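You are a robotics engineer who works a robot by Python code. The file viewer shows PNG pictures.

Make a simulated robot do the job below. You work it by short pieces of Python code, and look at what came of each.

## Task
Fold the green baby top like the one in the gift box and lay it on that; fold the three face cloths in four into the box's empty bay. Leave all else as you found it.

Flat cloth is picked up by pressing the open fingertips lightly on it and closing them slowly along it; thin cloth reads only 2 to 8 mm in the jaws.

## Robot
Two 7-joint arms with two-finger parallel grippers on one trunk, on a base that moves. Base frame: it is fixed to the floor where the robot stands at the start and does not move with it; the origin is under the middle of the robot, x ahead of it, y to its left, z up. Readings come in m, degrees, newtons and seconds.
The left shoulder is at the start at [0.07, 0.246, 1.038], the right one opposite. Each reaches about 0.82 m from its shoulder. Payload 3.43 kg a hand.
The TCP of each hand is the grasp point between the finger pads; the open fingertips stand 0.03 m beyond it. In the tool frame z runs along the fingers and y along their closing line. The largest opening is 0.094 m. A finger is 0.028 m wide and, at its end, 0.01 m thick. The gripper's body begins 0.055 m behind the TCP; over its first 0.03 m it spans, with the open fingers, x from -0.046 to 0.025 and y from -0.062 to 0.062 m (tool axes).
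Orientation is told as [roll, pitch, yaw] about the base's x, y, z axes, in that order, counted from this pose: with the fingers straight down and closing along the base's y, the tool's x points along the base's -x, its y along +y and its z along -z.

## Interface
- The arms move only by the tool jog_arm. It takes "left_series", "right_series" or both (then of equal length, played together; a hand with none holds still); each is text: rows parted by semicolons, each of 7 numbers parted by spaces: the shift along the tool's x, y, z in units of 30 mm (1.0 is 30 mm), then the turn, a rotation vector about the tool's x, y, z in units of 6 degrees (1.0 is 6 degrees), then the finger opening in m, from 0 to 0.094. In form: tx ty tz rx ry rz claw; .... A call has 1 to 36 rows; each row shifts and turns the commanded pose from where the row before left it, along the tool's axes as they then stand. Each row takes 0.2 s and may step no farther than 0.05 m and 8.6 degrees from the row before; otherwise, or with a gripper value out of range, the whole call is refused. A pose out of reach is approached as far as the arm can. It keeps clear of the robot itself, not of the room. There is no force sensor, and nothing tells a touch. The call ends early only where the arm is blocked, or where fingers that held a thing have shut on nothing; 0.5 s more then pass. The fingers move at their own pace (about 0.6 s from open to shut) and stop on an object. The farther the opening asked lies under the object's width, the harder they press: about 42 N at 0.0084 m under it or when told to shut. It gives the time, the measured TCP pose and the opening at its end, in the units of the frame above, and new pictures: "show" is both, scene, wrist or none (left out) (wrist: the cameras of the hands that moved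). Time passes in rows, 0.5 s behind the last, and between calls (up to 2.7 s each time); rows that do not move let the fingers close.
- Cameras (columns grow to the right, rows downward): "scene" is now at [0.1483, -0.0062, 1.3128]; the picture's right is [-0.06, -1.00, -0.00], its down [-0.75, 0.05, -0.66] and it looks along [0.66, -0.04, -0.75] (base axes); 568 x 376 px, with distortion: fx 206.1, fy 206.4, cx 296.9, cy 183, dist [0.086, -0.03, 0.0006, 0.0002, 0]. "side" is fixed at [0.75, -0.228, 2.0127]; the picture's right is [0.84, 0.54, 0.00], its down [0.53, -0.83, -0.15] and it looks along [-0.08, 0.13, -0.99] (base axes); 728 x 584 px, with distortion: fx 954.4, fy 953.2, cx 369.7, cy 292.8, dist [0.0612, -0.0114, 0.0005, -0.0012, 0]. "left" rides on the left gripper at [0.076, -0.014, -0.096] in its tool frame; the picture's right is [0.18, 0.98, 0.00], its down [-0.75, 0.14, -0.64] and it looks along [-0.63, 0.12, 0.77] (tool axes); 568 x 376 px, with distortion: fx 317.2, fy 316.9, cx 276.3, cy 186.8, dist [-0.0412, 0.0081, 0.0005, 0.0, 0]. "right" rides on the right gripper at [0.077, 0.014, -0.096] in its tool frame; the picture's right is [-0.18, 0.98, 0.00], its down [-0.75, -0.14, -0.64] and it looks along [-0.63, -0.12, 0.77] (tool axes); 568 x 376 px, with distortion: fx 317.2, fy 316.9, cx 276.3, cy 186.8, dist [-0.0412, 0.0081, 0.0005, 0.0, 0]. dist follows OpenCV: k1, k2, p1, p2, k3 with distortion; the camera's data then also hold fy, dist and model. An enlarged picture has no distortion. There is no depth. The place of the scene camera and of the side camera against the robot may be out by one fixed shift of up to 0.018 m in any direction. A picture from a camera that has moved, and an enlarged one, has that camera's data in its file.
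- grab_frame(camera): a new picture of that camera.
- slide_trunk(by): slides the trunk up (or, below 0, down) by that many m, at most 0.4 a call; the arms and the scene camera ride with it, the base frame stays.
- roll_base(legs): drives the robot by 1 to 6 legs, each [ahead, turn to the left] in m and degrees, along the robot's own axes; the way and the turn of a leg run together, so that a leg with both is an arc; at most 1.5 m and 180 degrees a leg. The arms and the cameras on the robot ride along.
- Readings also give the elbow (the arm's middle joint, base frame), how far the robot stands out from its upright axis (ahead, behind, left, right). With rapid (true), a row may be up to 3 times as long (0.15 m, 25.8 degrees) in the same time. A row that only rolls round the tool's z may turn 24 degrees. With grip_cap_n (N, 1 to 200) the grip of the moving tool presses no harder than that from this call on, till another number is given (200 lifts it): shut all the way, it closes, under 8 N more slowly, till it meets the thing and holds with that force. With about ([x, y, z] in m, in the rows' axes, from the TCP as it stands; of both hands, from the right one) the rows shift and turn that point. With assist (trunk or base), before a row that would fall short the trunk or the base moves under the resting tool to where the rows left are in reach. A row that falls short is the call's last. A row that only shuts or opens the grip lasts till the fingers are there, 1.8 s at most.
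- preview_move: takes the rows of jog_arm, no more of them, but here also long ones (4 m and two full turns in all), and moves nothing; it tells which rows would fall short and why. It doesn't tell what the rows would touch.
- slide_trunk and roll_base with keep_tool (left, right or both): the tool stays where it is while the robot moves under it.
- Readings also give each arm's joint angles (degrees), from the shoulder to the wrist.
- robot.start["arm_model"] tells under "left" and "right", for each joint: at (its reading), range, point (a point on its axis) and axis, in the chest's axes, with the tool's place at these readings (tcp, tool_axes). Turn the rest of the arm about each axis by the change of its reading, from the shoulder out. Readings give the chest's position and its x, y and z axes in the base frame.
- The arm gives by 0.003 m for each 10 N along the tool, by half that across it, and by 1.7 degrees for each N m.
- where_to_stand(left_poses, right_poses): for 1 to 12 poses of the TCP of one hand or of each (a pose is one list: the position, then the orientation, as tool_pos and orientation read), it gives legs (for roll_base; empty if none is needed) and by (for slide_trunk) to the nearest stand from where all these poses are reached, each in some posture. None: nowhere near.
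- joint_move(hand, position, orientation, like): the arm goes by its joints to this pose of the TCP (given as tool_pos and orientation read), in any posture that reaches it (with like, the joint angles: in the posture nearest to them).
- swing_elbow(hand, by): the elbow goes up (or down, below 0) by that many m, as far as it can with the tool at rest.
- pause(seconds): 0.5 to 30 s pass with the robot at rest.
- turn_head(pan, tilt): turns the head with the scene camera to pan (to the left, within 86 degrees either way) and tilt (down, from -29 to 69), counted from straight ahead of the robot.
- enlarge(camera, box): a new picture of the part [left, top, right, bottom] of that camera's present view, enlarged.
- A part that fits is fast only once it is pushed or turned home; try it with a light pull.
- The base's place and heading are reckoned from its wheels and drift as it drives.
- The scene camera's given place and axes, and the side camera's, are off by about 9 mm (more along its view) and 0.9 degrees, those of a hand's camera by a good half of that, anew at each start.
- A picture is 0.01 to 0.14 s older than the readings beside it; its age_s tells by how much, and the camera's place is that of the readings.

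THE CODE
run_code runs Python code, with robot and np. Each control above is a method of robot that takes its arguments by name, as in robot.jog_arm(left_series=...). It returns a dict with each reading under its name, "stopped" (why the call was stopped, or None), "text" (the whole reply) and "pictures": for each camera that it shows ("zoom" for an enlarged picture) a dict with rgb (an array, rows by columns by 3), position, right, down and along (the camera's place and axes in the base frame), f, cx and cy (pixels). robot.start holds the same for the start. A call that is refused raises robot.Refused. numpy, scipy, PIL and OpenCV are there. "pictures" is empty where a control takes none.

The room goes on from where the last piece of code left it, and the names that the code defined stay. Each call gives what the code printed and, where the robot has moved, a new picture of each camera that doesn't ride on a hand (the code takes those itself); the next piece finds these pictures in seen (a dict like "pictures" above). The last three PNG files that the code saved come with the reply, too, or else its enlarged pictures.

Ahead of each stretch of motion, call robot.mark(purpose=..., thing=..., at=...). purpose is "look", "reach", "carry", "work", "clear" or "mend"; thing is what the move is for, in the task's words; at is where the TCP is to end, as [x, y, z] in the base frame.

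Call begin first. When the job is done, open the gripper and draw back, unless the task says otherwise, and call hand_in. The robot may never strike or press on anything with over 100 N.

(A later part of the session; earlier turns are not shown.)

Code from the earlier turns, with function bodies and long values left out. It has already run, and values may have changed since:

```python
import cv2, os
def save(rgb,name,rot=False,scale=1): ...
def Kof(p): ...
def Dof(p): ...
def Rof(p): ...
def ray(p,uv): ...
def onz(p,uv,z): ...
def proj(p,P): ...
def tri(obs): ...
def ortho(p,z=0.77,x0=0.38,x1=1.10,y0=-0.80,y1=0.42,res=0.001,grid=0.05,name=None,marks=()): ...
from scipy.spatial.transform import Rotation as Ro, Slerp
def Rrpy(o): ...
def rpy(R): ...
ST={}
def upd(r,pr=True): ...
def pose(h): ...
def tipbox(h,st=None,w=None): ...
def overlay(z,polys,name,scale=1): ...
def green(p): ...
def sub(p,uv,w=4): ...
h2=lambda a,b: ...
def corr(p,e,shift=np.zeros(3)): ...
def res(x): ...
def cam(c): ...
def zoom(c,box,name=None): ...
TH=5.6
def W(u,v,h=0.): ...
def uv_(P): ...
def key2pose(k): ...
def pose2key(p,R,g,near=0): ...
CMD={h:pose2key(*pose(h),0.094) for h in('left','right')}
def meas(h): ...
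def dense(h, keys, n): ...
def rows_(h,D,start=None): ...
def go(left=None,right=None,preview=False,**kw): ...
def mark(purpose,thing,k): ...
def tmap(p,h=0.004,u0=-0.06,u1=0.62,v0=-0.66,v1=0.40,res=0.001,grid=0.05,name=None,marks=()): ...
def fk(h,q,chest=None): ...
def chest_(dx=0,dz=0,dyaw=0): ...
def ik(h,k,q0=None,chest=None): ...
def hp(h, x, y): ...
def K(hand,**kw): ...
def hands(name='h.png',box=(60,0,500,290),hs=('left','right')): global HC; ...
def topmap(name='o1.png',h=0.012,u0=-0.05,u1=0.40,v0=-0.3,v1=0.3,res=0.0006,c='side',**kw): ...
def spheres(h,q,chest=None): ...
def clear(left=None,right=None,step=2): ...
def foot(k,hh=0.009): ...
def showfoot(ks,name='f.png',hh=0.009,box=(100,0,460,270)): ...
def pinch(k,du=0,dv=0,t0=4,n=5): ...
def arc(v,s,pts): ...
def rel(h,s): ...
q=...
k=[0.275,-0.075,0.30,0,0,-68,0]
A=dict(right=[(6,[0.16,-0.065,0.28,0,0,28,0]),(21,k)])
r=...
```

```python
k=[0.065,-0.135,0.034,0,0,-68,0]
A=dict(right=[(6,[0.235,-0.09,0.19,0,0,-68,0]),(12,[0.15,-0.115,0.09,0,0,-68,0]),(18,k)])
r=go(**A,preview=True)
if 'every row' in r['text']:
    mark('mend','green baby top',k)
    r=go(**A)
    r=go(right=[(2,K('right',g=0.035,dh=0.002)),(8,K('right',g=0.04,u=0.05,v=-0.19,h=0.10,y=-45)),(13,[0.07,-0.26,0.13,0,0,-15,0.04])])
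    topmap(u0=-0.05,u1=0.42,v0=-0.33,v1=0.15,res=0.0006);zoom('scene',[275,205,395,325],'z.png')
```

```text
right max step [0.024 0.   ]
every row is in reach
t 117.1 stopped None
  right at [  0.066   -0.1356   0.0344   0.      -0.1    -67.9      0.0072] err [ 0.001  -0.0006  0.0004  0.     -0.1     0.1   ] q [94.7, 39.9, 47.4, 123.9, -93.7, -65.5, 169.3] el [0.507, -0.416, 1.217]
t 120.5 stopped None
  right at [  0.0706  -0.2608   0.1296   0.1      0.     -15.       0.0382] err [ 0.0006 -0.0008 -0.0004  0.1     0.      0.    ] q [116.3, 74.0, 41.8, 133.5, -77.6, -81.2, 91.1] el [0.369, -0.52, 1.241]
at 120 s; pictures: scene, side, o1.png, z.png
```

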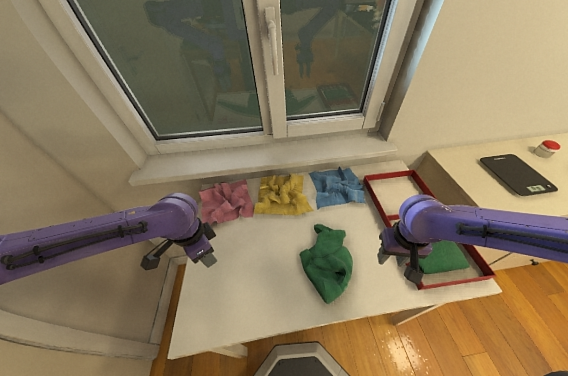

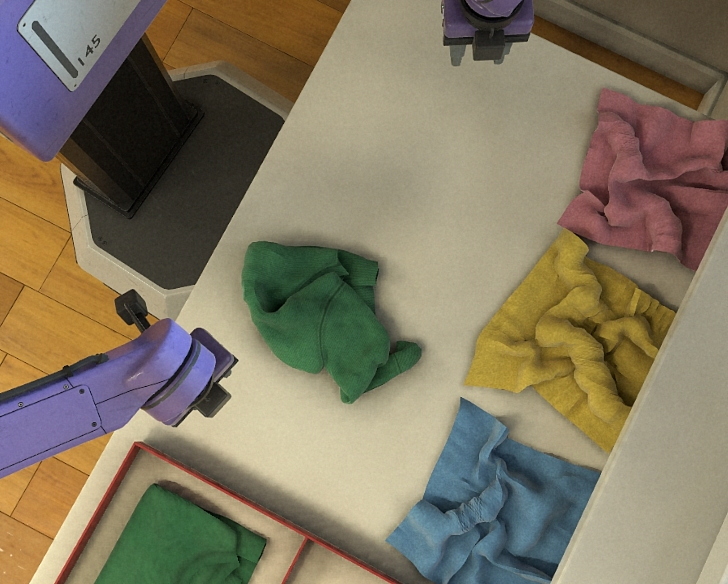

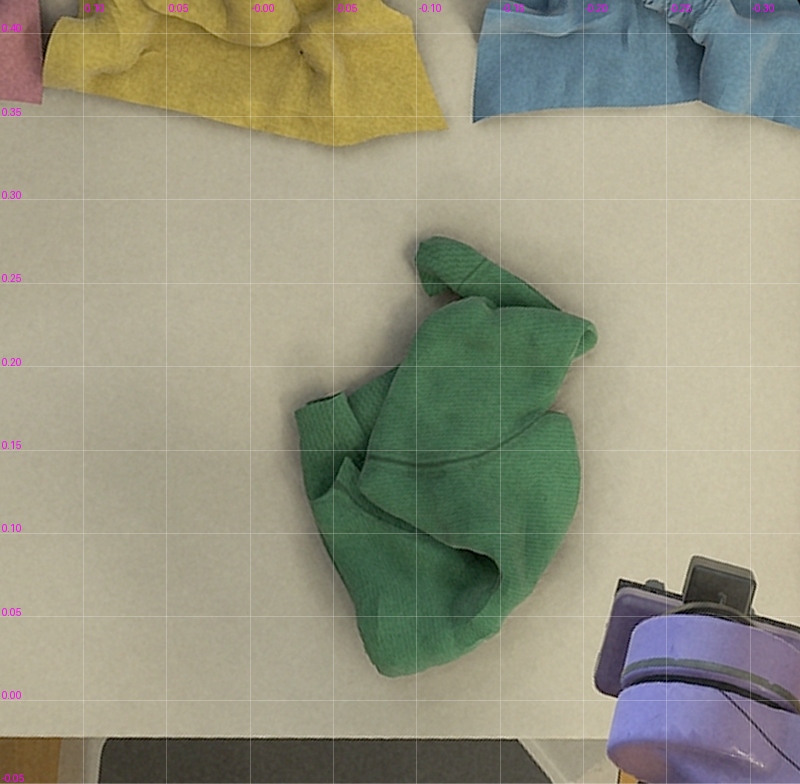

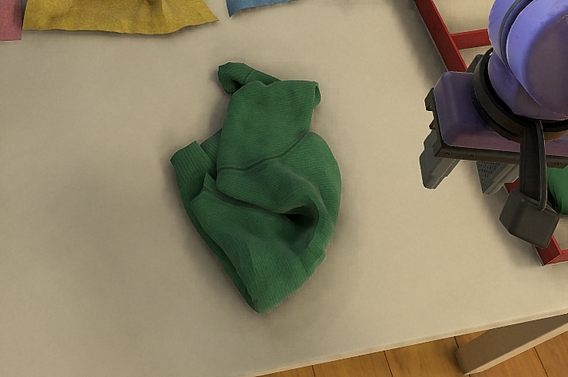

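```python
def bright(z,name,g=0.6):
    save((255*(z['rgb']/255.)**g).astype(np.uint8),name)
Za=zoom('side',[275,225,405,329]);bright(Za,'z1.png')
Zb=zoom('scene',[290,235,362,283]);save(cv2.resize((255*(Zb['rgb']/255.)**0.6).astype(np.uint8),None,fx=1.5,fy=1.5,interpolation=cv2.INTER_CUBIC),'z2.png')
Zc=cam('right');save((255*(Zc['rgb']/255.)**0.7).astype(np.uint8),'z3.png',rot=True,scale=1.5)
```

```text
at 120 s; pictures: z1.png, z2.png, z3.png
```

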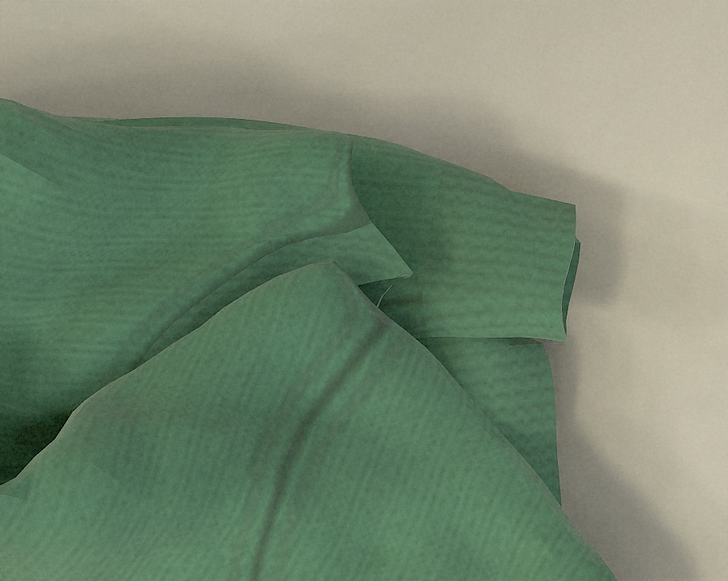

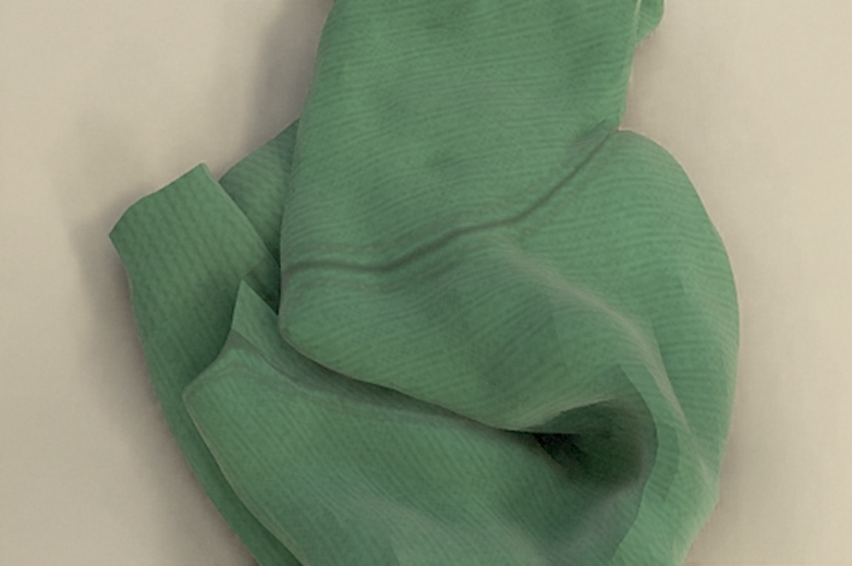

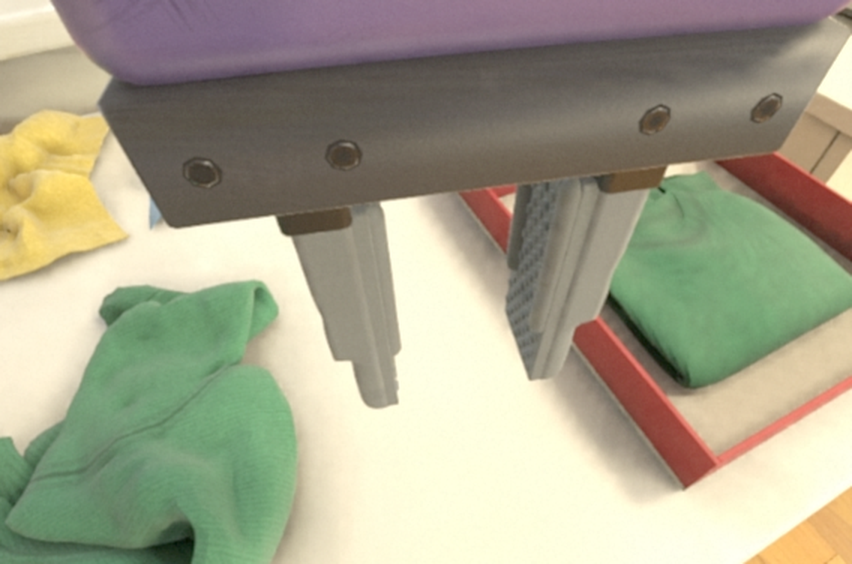

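```python
s15=lambda x,y:((x+.5)/1.5-.5,(y+.5)/1.5-.5)
r15=lambda x,y:(567-((x+.5)/1.5-.5),375-((y+.5)/1.5-.5))
def T(*obs):
    X,e=tri(obs);return np.round(uv_(X),4),e
print('A seam top',T((Za,(385,324)),(Zb,s15(282,272)),(Zc,r15(26,487))),T((Za,(385,324)),(Zb,s15(282,272))))
print('A kink',T((Za,(335,262)),(Zb,s15(281,336)),(Zc,r15(8,524))),T((Za,(335,262)),(Zb,s15(281,336))))
print('B collar pt',T((Za,(412,275)),(Zb,s15(242,282))))
print('B corner',T((Za,(352,137)),(Zb,s15(183,396))))
print('hem corner',T((Za,(575,205)),(Zb,s15(109,236))))
print('hem flap',T((Za,(566,340)),(Zb,s15(204,163))))
Sx=cam('side')
print('pit',T((Zb,s15(617,130)),(Zc,r15(232,366))))
```

```text
A seam top (array([ 0.1494, -0.0717,  0.0265]), [0.0017, 0.0017, 0.0]) (array([ 0.1494, -0.0717,  0.0264]), [0.0017, 0.0017])
A kink (array([ 0.1323, -0.0661,  0.0287]), [0.0004, 0.0004, 0.0008]) (array([ 0.132 , -0.0659,  0.0286]), [0.0, 0.0])
B collar pt (array([ 0.1492, -0.0594,  0.0256]), [0.0008, 0.0008])
B corner (array([ 0.1218, -0.0371,  0.0242]), [0.0005, 0.0005])
hem corner (array([ 0.1741, -0.0257,  0.0118]), [0.0007, 0.0007])
hem flap (array([ 0.1873, -0.0561,  0.0208]), [0.0008, 0.0008])
pit (array([ 0.1755, -0.1755,  0.0246]), [0.0005, 0.0005])
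at 120 s; pictures: none, as the robot has not moved
```

```python
k=[0.165,-0.088,0.04,0,0,-19,0.03]
mark('mend','green baby top',k)
r=go(right=[(6,[0.15,-0.12,0.085,0,0,-18,0.03]),(10,k)])
showfoot({'right':np.array(k)},hh=0.024)
```

```text
t 122.9 stopped None
  right at [  0.1659  -0.0885   0.0401  -0.1     -0.1    -19.       0.0298] err [ 0.0009 -0.0005  0.0001 -0.1    -0.1     0.    ] q [93.6, 25.4, 53.7, 102.2, -77.0, -65.0, 108.3] el [0.543, -0.35, 1.217]
at 123 s; pictures: scene, side, f.png
```

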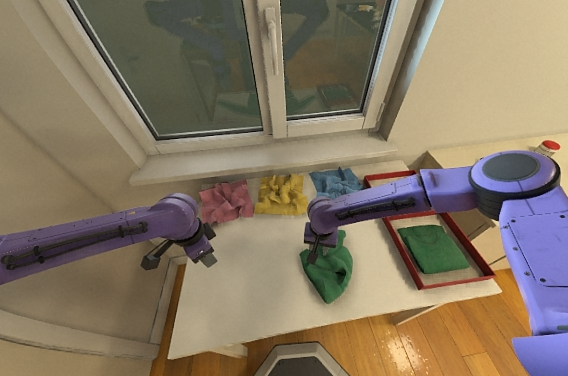

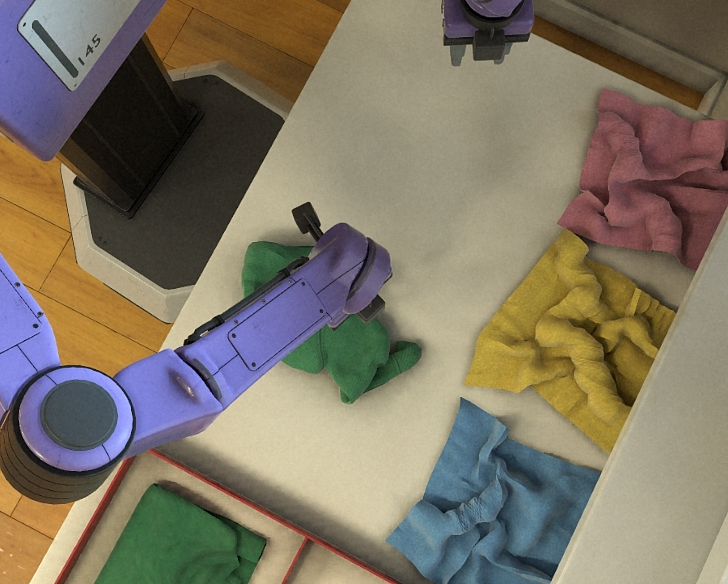

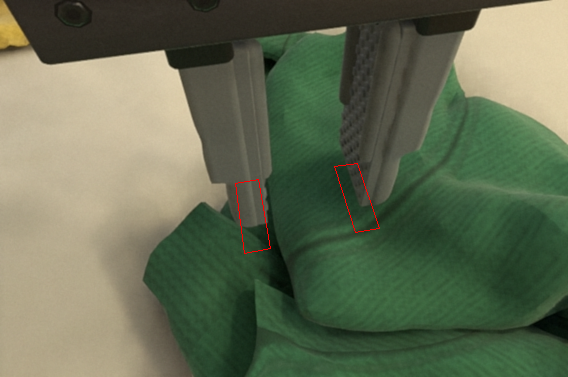

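```python
k=K('right',h=0.017)
mark('mend','green baby top',k)
r=go(right=pinch(k,du=-0.002,dv=-0.006,t0=3,n=4))
hands('h0.png',box=(100,0,460,270),hs=('right',))
if ST['right_gripper_width']>0.001:
    r=go(right=[(3,K('right',h=0.045,dv=-0.008)),(7,K('right',h=0.08,v=-0.15,u=0.16))])
    hands(box=(40,0,520,290),hs=('right',));zoom('scene',[280,215,380,315],'z.png')
```

```text
t 125.7 stopped None
  right at [  0.164   -0.0942   0.0174   0.1     -0.1    -19.       0.0022] err [ 0.001  -0.0002  0.0004  0.1    -0.1     0.    ] q [91.4, 24.9, 51.9, 100.4, -79.7, -61.8, 107.2] el [0.543, -0.348, 1.206]
t 127.6 stopped None
  right at [  0.1601  -0.1496   0.0805   0.2     -0.1    -19.       0.0022] err [ 0.0001  0.0004  0.0005  0.2    -0.1     0.    ] q [100.8, 38.2, 51.9, 110.9, -74.7, -67.6, 102.5] el [0.511, -0.408, 1.245]
at 128 s; pictures: scene, side, h0.png, h.png, z.png
```

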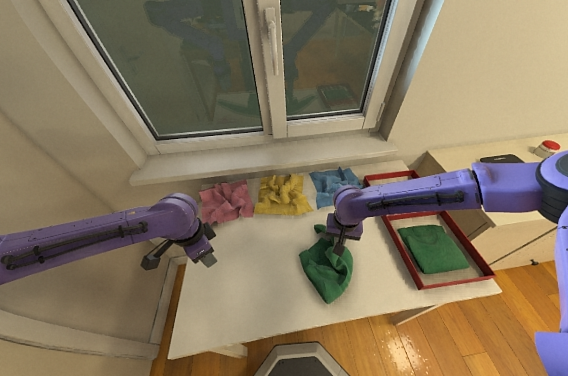

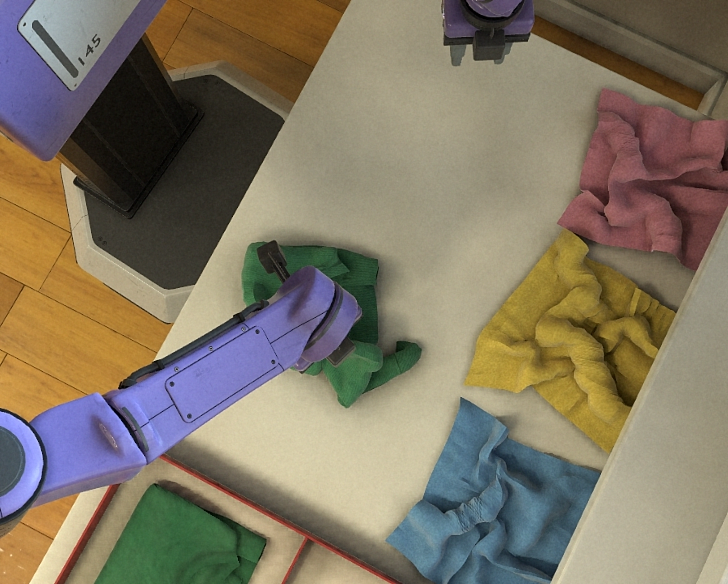

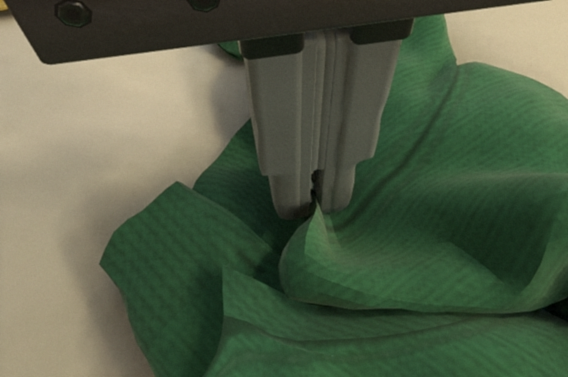

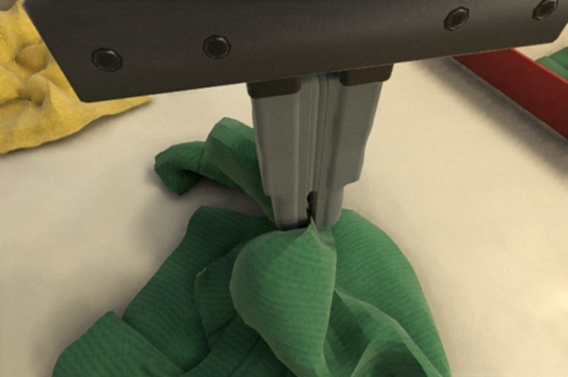

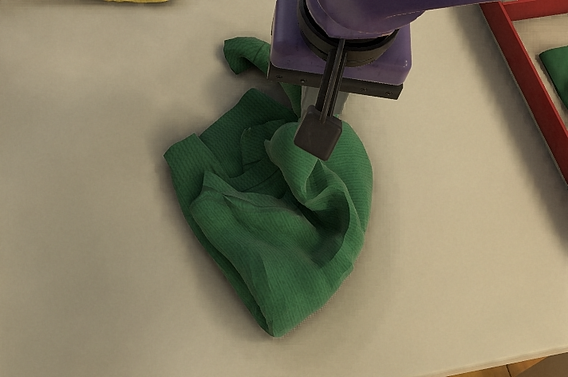

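```python
kr=[0.145,-0.218,0.065,0,0,-55,0];kl=[0.135,0.0,0.07,0,-4,-90,0.034]
A=dict(right=[(8,kr)],left=[(11,kl)])
clear(**A);r=go(**A,preview=True)
if 'every row' in r['text']:
    mark('mend','green baby top',kl)
    r=go(**A)
    Zl=zoom('left',[40,0,520,290]);save((255*(Zl['rgb']/255.)**0.6).astype(np.uint8),'z1.png',rot=True,scale=1.5)
    Zb=zoom('scene',[285,235,370,292]);save((255*(Zb['rgb']/255.)**0.6).astype(np.uint8),'z2.png',scale=1.5)
    Za=zoom('side',[230,215,430,375]);bright(Za,'z3.png')
```

```text
clearance [0.255, 0.22, 0.167, 0.116, 0.079, 0.071]
left max step [0.031 3.809]
right max step [0.012 6.177]
every row is in reach
t 130.5 stopped None
  left at [  0.1344   0.0007   0.0692  -0.2     -3.8    -90.       0.0341] err [-0.0006  0.0007 -0.0008 -0.2     0.2     0.    ] q [82.2, 20.8, 70.7, 104.4, -80.7, -79.1, 25.2] el [0.548, 0.322, 1.171]
  right at [  0.1453  -0.2182   0.065    0.2      0.     -54.8      0.0022] err [ 0.0003 -0.0002  0.      0.2     0.      0.2   ] q [103.4, 48.7, 45.2, 113.6, -78.8, -64.0, 130.0] el [0.476, -0.451, 1.246]
at 131 s; pictures: scene, side, z1.png, z2.png, z3.png
```

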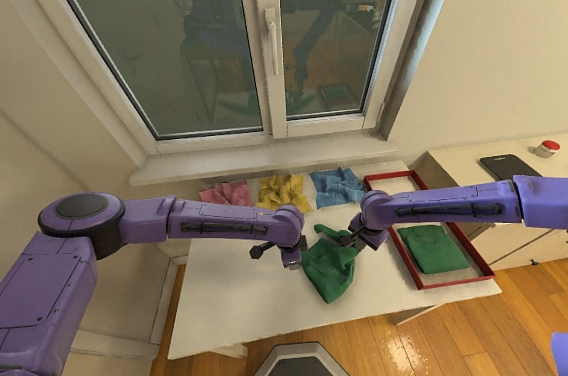

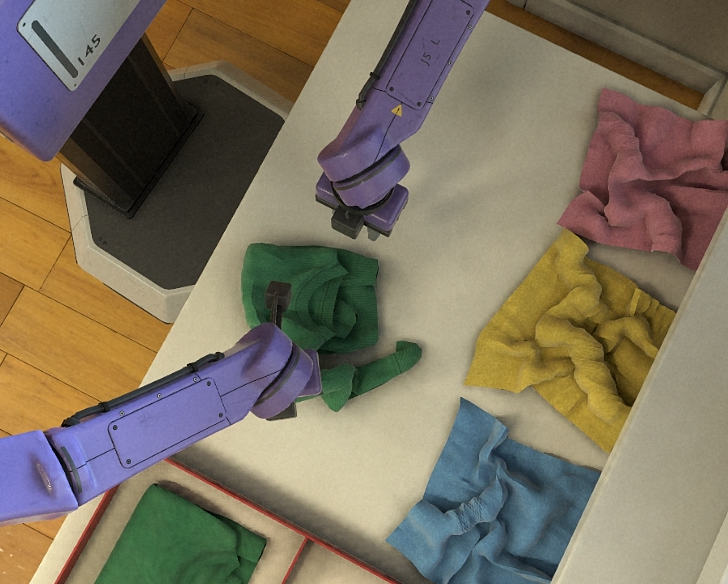

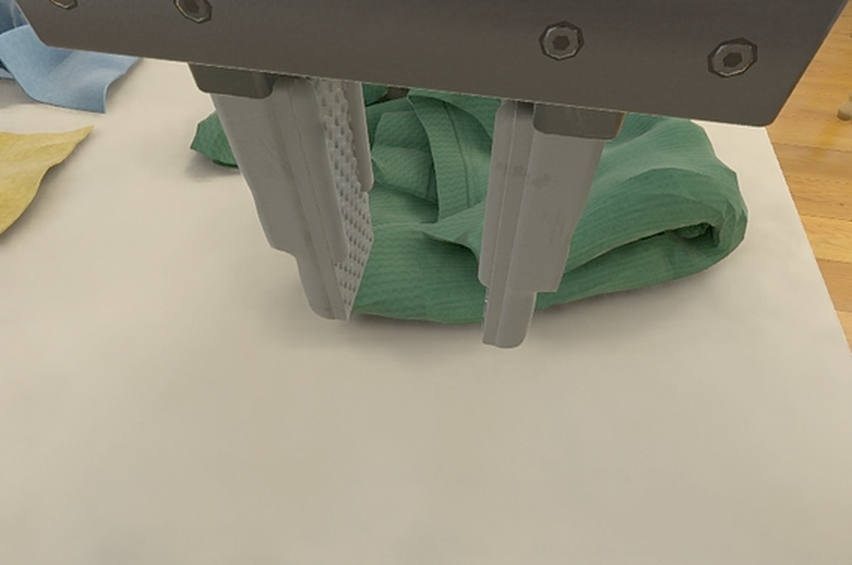

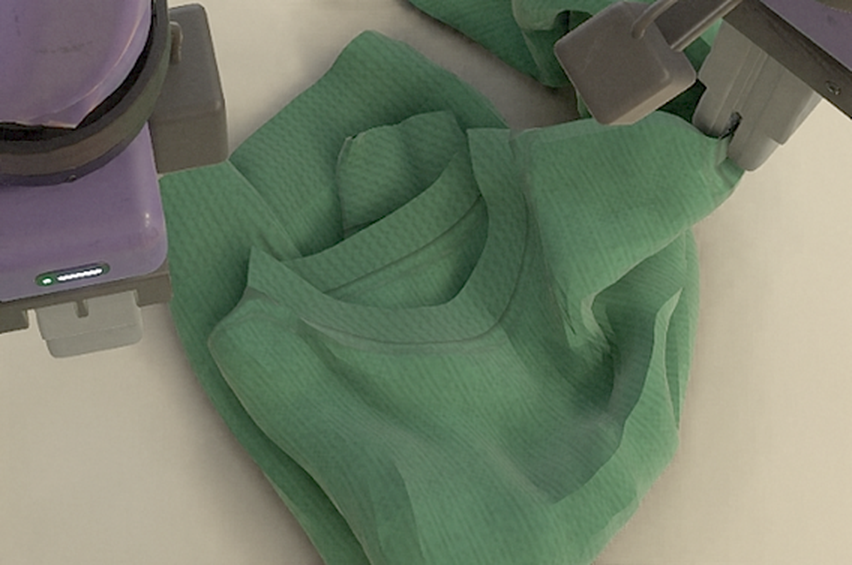

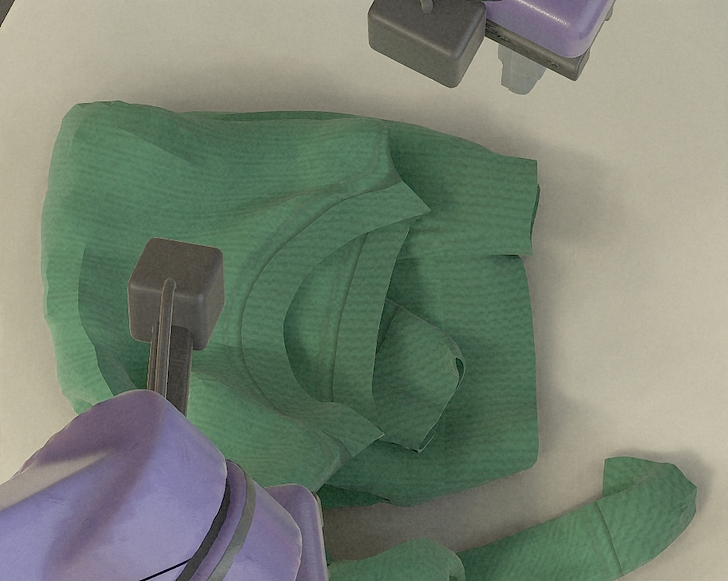

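```python
print('B corner',T((Za,(386,124)),(Zb,s15(208,347))),'collar',T((Za,(431,210)),(Zb,s15(252,246))))
k=[0.1227,-0.0506,0.04,0,0,-70,0.044]
A=dict(left=[(6,k)]);clear(**A)
mark('mend','green baby top',k)
r=go(**A)
showfoot({'left':np.array(k)},hh=0.022)
```

```text
B corner (array([ 0.1194, -0.0375,  0.022 ]), [0.0005, 0.0005]) collar (array([ 0.1482, -0.0578,  0.0244]), [0.0007, 0.0007])
clearance [0.057, 0.04, 0.027]
t 132.3 stopped None
  left at [  0.1227  -0.0501   0.0393   0.1     -0.1    -70.       0.0439] err [-0.      0.0005 -0.0007  0.1    -0.1    -0.    ] q [79.9, 6.6, 68.3, 92.0, -78.9, -80.2, 48.1] el [0.555, 0.251, 1.156]
at 132 s; pictures: scene, side, f.png
```

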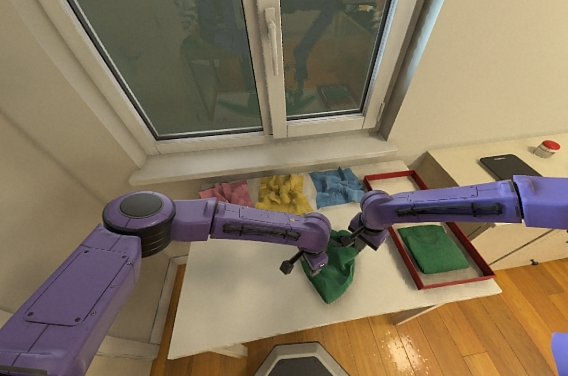

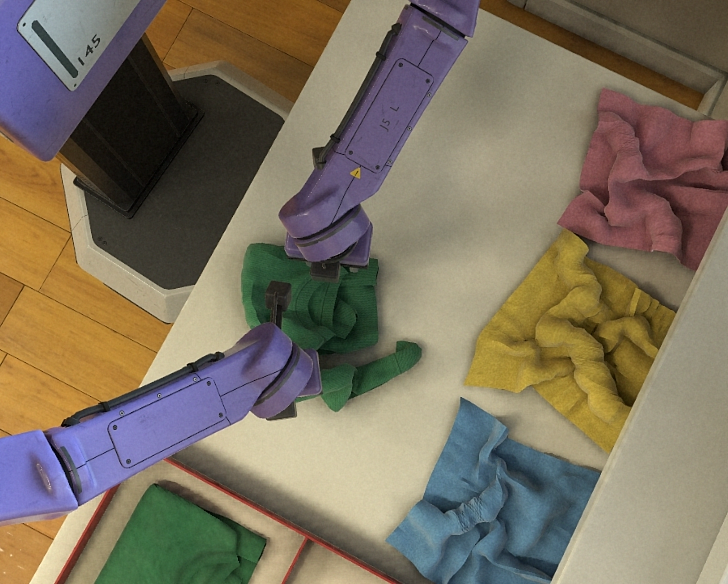

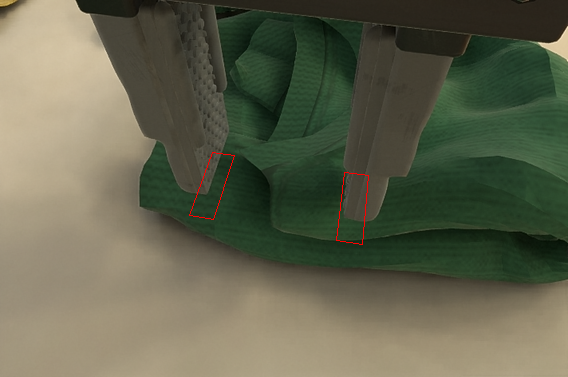

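```python
k=K('left',u=0.120,v=-0.055,h=0.014,g=0.042)
mark('mend','green baby top',k)
r=go(left=pinch(k,du=0.008,dv=0.003,t0=3,n=5))
hands('h0.png',box=(100,0,460,270),hs=('left',))
if ST['left_gripper_width']>0.001:
    r=go(left=[(6,K('left',h=0.065,u=0.125,v=-0.04,y=-80))])
    hands(box=(40,0,520,290));zoom('scene',[280,215,380,315],'z.png')
```

```text
t 139.8 stopped None
  left at [  0.1273  -0.0513   0.0143  -0.2      0.1    -70.       0.0059] err [-0.0007  0.0007  0.0003 -0.2     0.1     0.    ] q [76.5, 5.6, 67.8, 87.7, -81.2, -78.6, 45.4] el [0.551, 0.246, 1.139]
t 141.7 stopped None
  left at [  0.1242  -0.0395   0.0647  -0.2     -0.1    -79.9      0.0031] err [-0.0008  0.0005 -0.0003 -0.2    -0.1     0.1   ] q [81.8, 10.0, 70.5, 96.3, -76.8, -83.3, 39.3] el [0.556, 0.268, 1.168]
at 142 s; pictures: scene, side, h0.png, h.png, z.png
```

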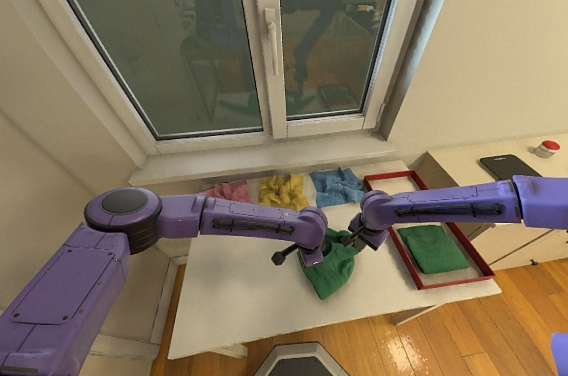

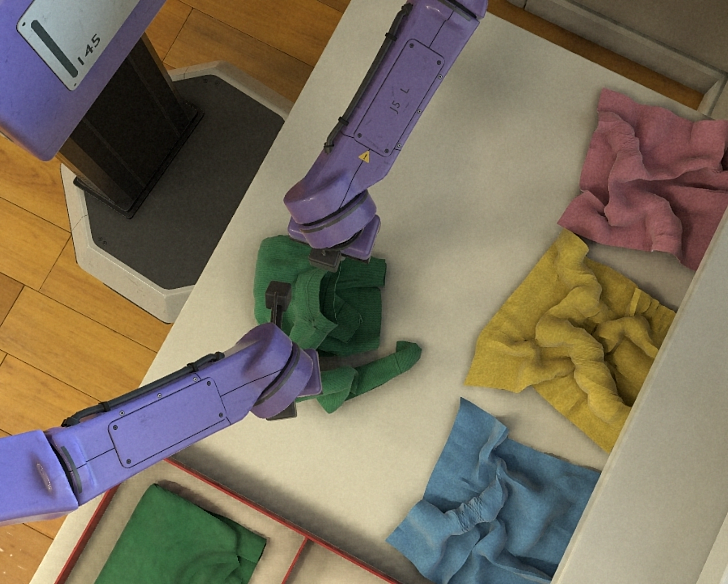

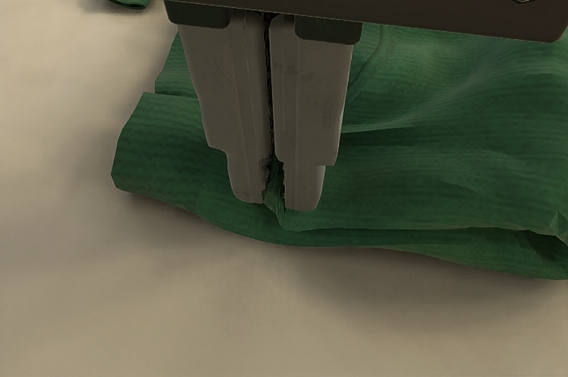

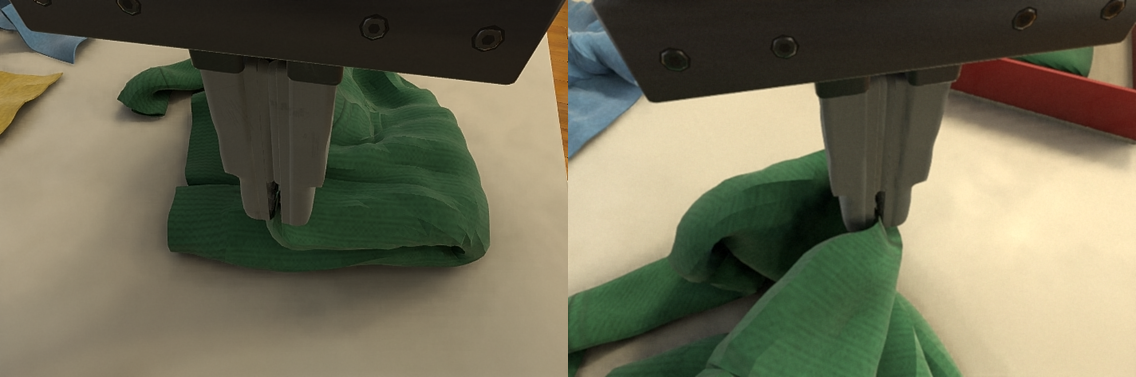

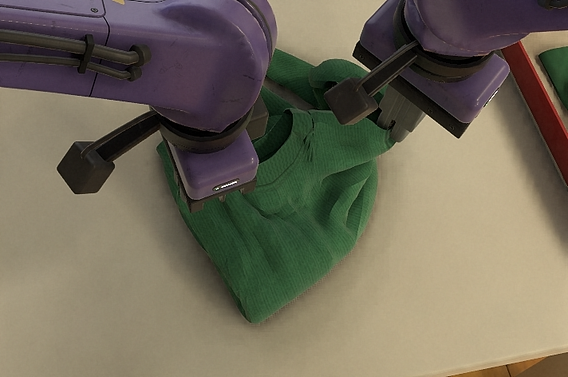

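```python
kl=[0.27,0.05,0.385,0,-3,-90,0];kr=[0.27,-0.143,0.365,0,0,-72,0]
A=dict(left=[(7,[0.15,-0.015,0.21,0,-2,-86,0]),(17,kl)],right=[(7,[0.155,-0.205,0.195,0,0,-64,0]),(17,kr)])
clear(**A);r=go(**A,preview=True)
if 'every row' in r['text']:
    mark('mend','green baby top',kl)
    r=go(**A)
    Zb=zoom('scene',[235,110,385,260]);save((255*(Zb['rgb']/255.)**0.7).astype(np.uint8),'z2.png',scale=1.5)
    hands(box=(0,0,568,300));Za=zoom('side',[350,130,620,420]);bright(Za,'z3.png')
```

```text
clearance [0.029, 0.03, 0.032, 0.035, 0.036, 0.035, 0.033, 0.032, 0.032]
left max step [0.028 1.123]
right max step [0.028 1.572]
every row is in reach
t 145.6 stopped None
  left at [  0.2688   0.0504   0.3843   0.3     -2.9    -89.9      0.0031] err [-0.0012  0.0004 -0.0007  0.3     0.1     0.1   ] q [110.6, 24.8, 87.6, 83.6, -31.6, -117.4, 15.0] el [0.529, 0.34, 1.313]
  right at [  0.2703  -0.1431   0.3653  -0.1      0.1    -72.       0.0022] err [ 0.0003 -0.0001  0.0003 -0.1     0.1    -0.    ] q [128.4, 27.0, 58.3, 84.3, -24.0, -100.4, 142.9] el [0.491, -0.3561, 1.372]
at 146 s; pictures: scene, side, z2.png, h.png, z3.png
```

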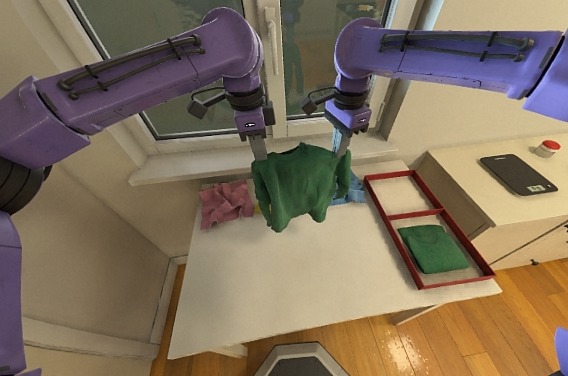

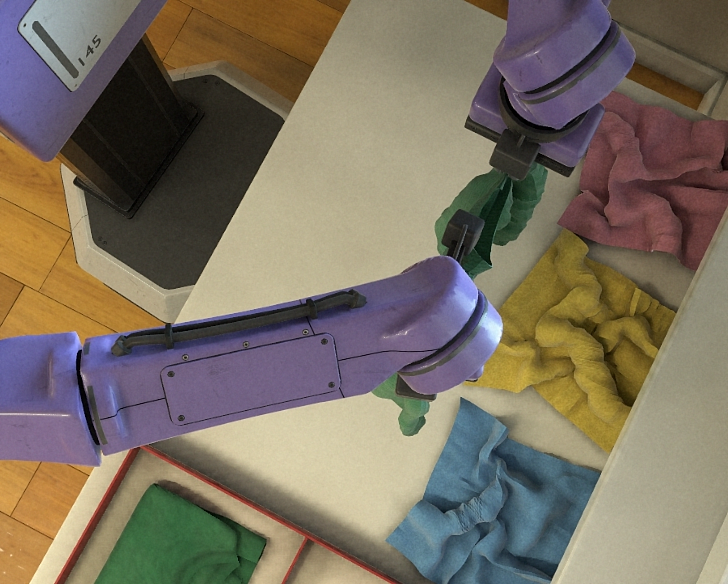

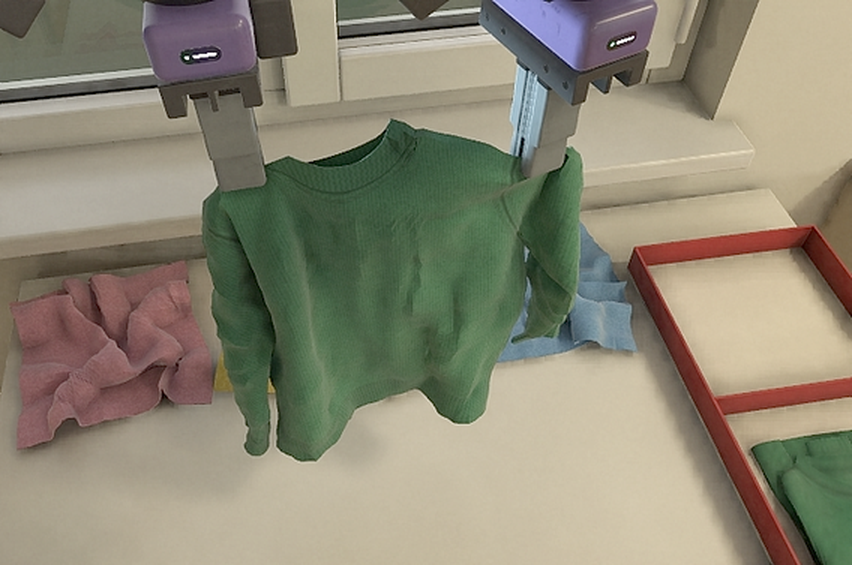

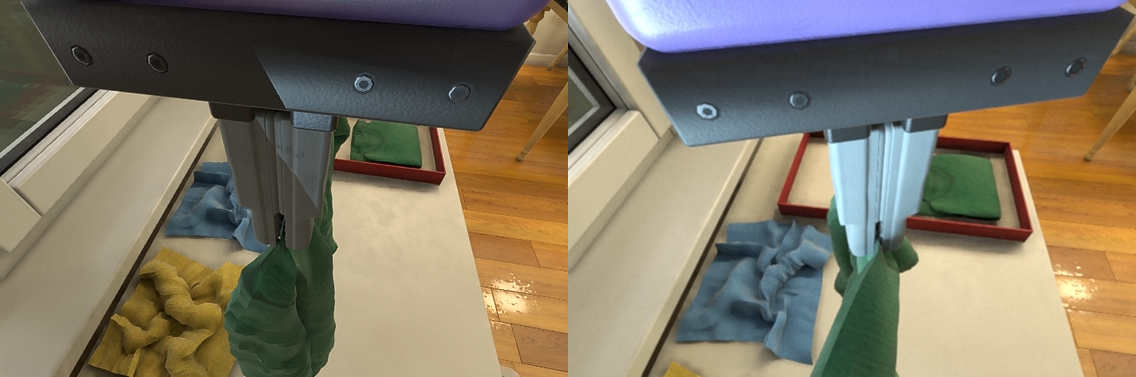

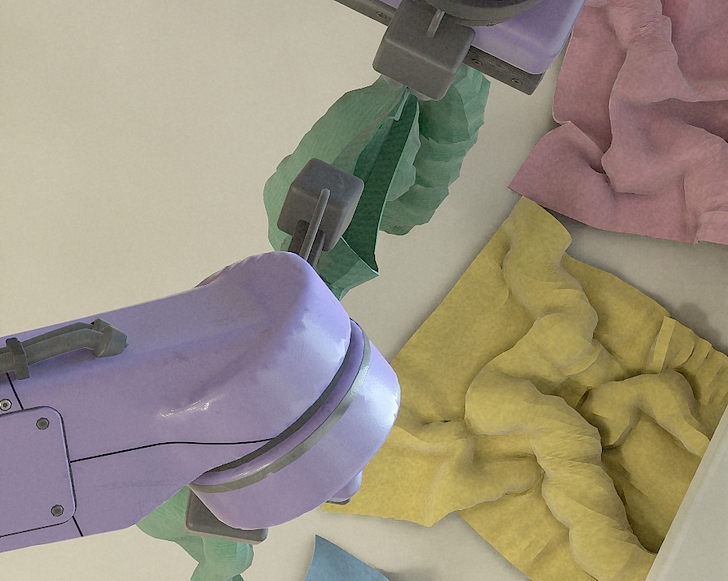

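```python
print('chair foot',onz(HC['right'],hp('right',1096,160),0.0),onz(HC['left'],hp('left',519,158),0.0))
print('side view floor corners',[onz(cam('side'),uv,0.0)[:2] for uv in[(0,300),(0,583),(0,100)]])
def chest_at(u,v,z,hd):
    P=W(u,v);return np.array([P[0],P[1],z]),Ro.from_euler('z',TH+hd,degrees=True).as_matrix()
q0={'left':[95,25,65,100,-65,-80,60],'right':[95,25,65,100,-65,-80,60]}
tests=[('left',[0.31,-0.02,0,0,0,0,0]),('right',[0.31,-0.245,0,0,0,0,0]),('right',[0.31,-0.02,0,0,-7,0,0]),('left',[0.31,-0.245,0,0,0,0,0]),('left',[0.04,-0.27,0,0,0,0,0]),('right',[0.04,0.01,0,0,0,0,0]),('left',[0.04,0.01,0,0,0,0,0]),('right',[0.04,-0.27,0,0,0,0,0]),
('left',[0.155,-0.43,0.06,-30,0,0,0]),('right',[0.155,-0.53,0.06,30,0,0,0]),('left',[0.42,-0.43,0.15,20,-12,-90,0]),('right',[0.42,-0.54,0.15,-20,-12,90,0]),('left',[0.335,0.32,0,0,-10,0,0]),('right',[0.34,-0.115,0,0,-5,0,0]),('left',[0.365,0.12,0,0,0,0,0])]
for ch in[(-0.235,-0.22,1.218,0),(-0.235,-0.22,1.14,0)]:
    print(ch)
    for h,k in tests:
        q,e=ik(h,k,q0[h],chest_at(*ch));print('  ',h,k[:6],np.round(q),round(e,1))
```

```text
chair foot [-0.2922 -1.5277  0.    ] [-0.2571 -1.573   0.    ]
side view floor corners [array([-0.0514, -0.4065]), array([ 0.2864, -0.8686]), array([-0.3041, -0.0527])]
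(-0.235, -0.22, 1.218, 0)
   left [0.31, -0.02, 0, 0, 0, 0] [ 82.  32.  61.  75. -70. -66.  63.] 0.0
   right [0.31, -0.245, 0, 0, 0, 0] [ 79.   5.  63.  59. -66. -71.  74.] 0.0
   right [0.31, -0.02, 0, 0, -7, 0] [ 62. -22.  90.  34. -99. -78.  83.] 53.5
   left [0.31, -0.245, 0, 0, 0, 0] [ 76.  -4.  64.  48. -63. -74.  74.] 0.0
   left [0.04, -0.27, 0, 0, 0, 0] [ 78.   3.  59. 105. -91. -75. 131.] 0.0
   right [0.04, 0.01, 0, 0, 0, 0] [  41.  -22.   90.   64. -106. -104.  120.] 7.3
   left [0.04, 0.01, 0, 0, 0, 0] [  79.   65.   51.  132. -112.  -70.   99.] 0.0
   right [0.04, -0.27, 0, 0, 0, 0] [  76.   25.   58.  120. -100.  -77.  128.] 0.0
   left [0.155, -0.43, 0.06, -30, 0, 0] [ 75.  -2.  71.  81. -88. -47.  98.] 0.0
   right [0.155, -0.53, 0.06, 30, 0, 0] [ 85.  83.  61. 108. -52. -56.  22.] 0.0
   left [0.42, -0.43, 0.15, 20, -12, -90] [ 78. -22.  90.  29. -91. -68. -14.] 40.5
   right [0.42, -0.54, 0.15, -20, -12, 90] [ 85.  53.  81.  75. -69. -63. -50.] 0.0
   left [0.335, 0.32, 0, 0, -10, 0] [ 71.  54.  73.  47. -57. -57.   5.] 0.0
   right [0.34, -0.115, 0, 0, -5, 0] [ 64. -22.  90.  20. -90. -78.  69.] 16.4
   left [0.365, 0.12, 0, 0, 0, 0] [ 77.  36.  68.  52. -60. -70.  35.] 0.0
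(-0.235, -0.22, 1.14, 0)
   left [0.31, -0.02, 0, 0, 0, 0] [ 92.  36.  61.  85. -65. -74.  67.] 0.0
   right [0.31, -0.245, 0, 0, 0, 0] [ 89.  10.  64.  70. -60. -77.  80.] 0.0
   right [0.31, -0.02, 0, 0, -7, 0] [ 70. -22.  90.  38. -88. -87.  88.] 36.9
   left [0.31, -0.245, 0, 0, 0, 0] [ 87.   1.  66.  61. -58. -79.  81.] 0.0
   left [0.04, -0.27, 0, 0, 0, 0] [ 94.   2.  61. 114. -78. -73. 133.] 0.0
   right [0.04, 0.01, 0, 0, 0, 0] [  53.  -22.   90.   73.  -90. -113.  131.] 3.8
   left [0.04, 0.01, 0, 0, 0, 0] [ 90.  74.  52. 143. -98. -81.  98.] 0.0
   right [0.04, -0.27, 0, 0, 0, 0] [ 92.  25.  58. 129. -88. -77. 130.] 0.0
   left [0.155, -0.43, 0.06, -30, 0, 0] [ 86.   1.  74.  89. -80. -51. 103.] 0.0
   right [0.155, -0.53, 0.06, 30, 0, 0] [ 94.  90.  64. 116. -49. -71.  33.] 0.0
   left [0.42, -0.43, 0.15, 20, -12, -90] [ 87. -22.  90.  31. -81. -75. -12.] 34.4
   right [0.42, -0.54, 0.15, -20, -12, 90] [ 92.  55.  84.  78. -64. -73. -45.] 0.0
   left [0.335, 0.32, 0, 0, -10, 0] [ 84.  62.  69.  60. -60. -65.  14.] 0.0
   right [0.34, -0.115, 0, 0, -5, 0] [ 79. -20.  68.  29. -59. -82.  74.] 0.0
   left [0.365, 0.12, 0, 0, 0, 0] [ 87.  42.  66.  64. -58. -78.  43.] 0.0
at 149 s; pictures: none, as the robot has not moved
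```

```python
mark('mend','green baby top',[0.29,-0.17,0.385,0,-3,-84,0])
r=upd(robot.roll_base(legs=[[0,22],[-0.30,0],[0,-43.2],[0.3445,0],[0,26.9]]))
for h in CMD: CMD[h]=meas(h);CMD[h][6]=0;print(h,CMD[h])
print(uv_(np.r_[ST['robot x, y, heading'][:2],0]))
```

```text
t 157.3 stopped None
  left [0.7597, -0.1357, 1.1795] [-0.1, -2.9, -78.3] w 0.003 q [110.9, 24.6, 87.0, 83.1, -31.1, -117.2, 14.7] el [0.539, 0.124, 1.314]
  right [0.7996, -0.3271, 1.1599] [-0.1, 0.1, -60.4] w 0.0022 q [128.6, 26.9, 58.0, 84.2, -23.9, -100.2, 142.4] el [0.571, -0.571, 1.373]
  base [0.2435, -0.2496, 6.0] chest [0.2469, -0.2486, 1.2168]
left [  0.2874  -0.1476   0.3845  -0.1     -2.9    -83.9      0.    ]
right [  0.3083  -0.3405   0.3649  -0.1      0.1    -66.       0.    ]
[-0.2375 -0.2091 -0.765 ]
at 157 s; pictures: scene, side
```

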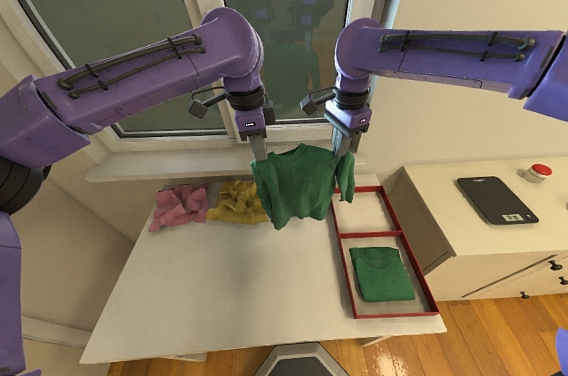

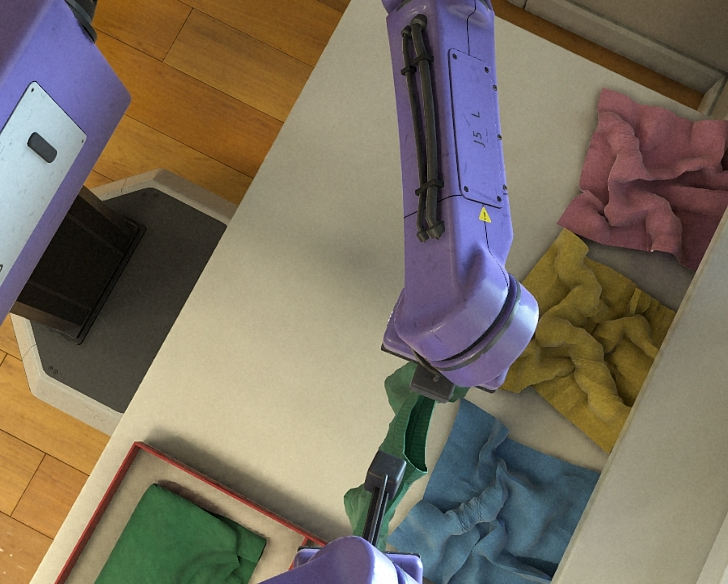

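```python
Zb=zoom('scene',[325,180,455,335]);save(Zb['rgb'],'z1.png',scale=2)
Zc=zoom('scene',[70,170,300,370]);save(Zc['rgb'],'z2.png',scale=2)
Za=zoom('side',[40,400,400,584],'z3.png')
```

```text
at 161 s; pictures: z1.png, z2.png, z3.png
```

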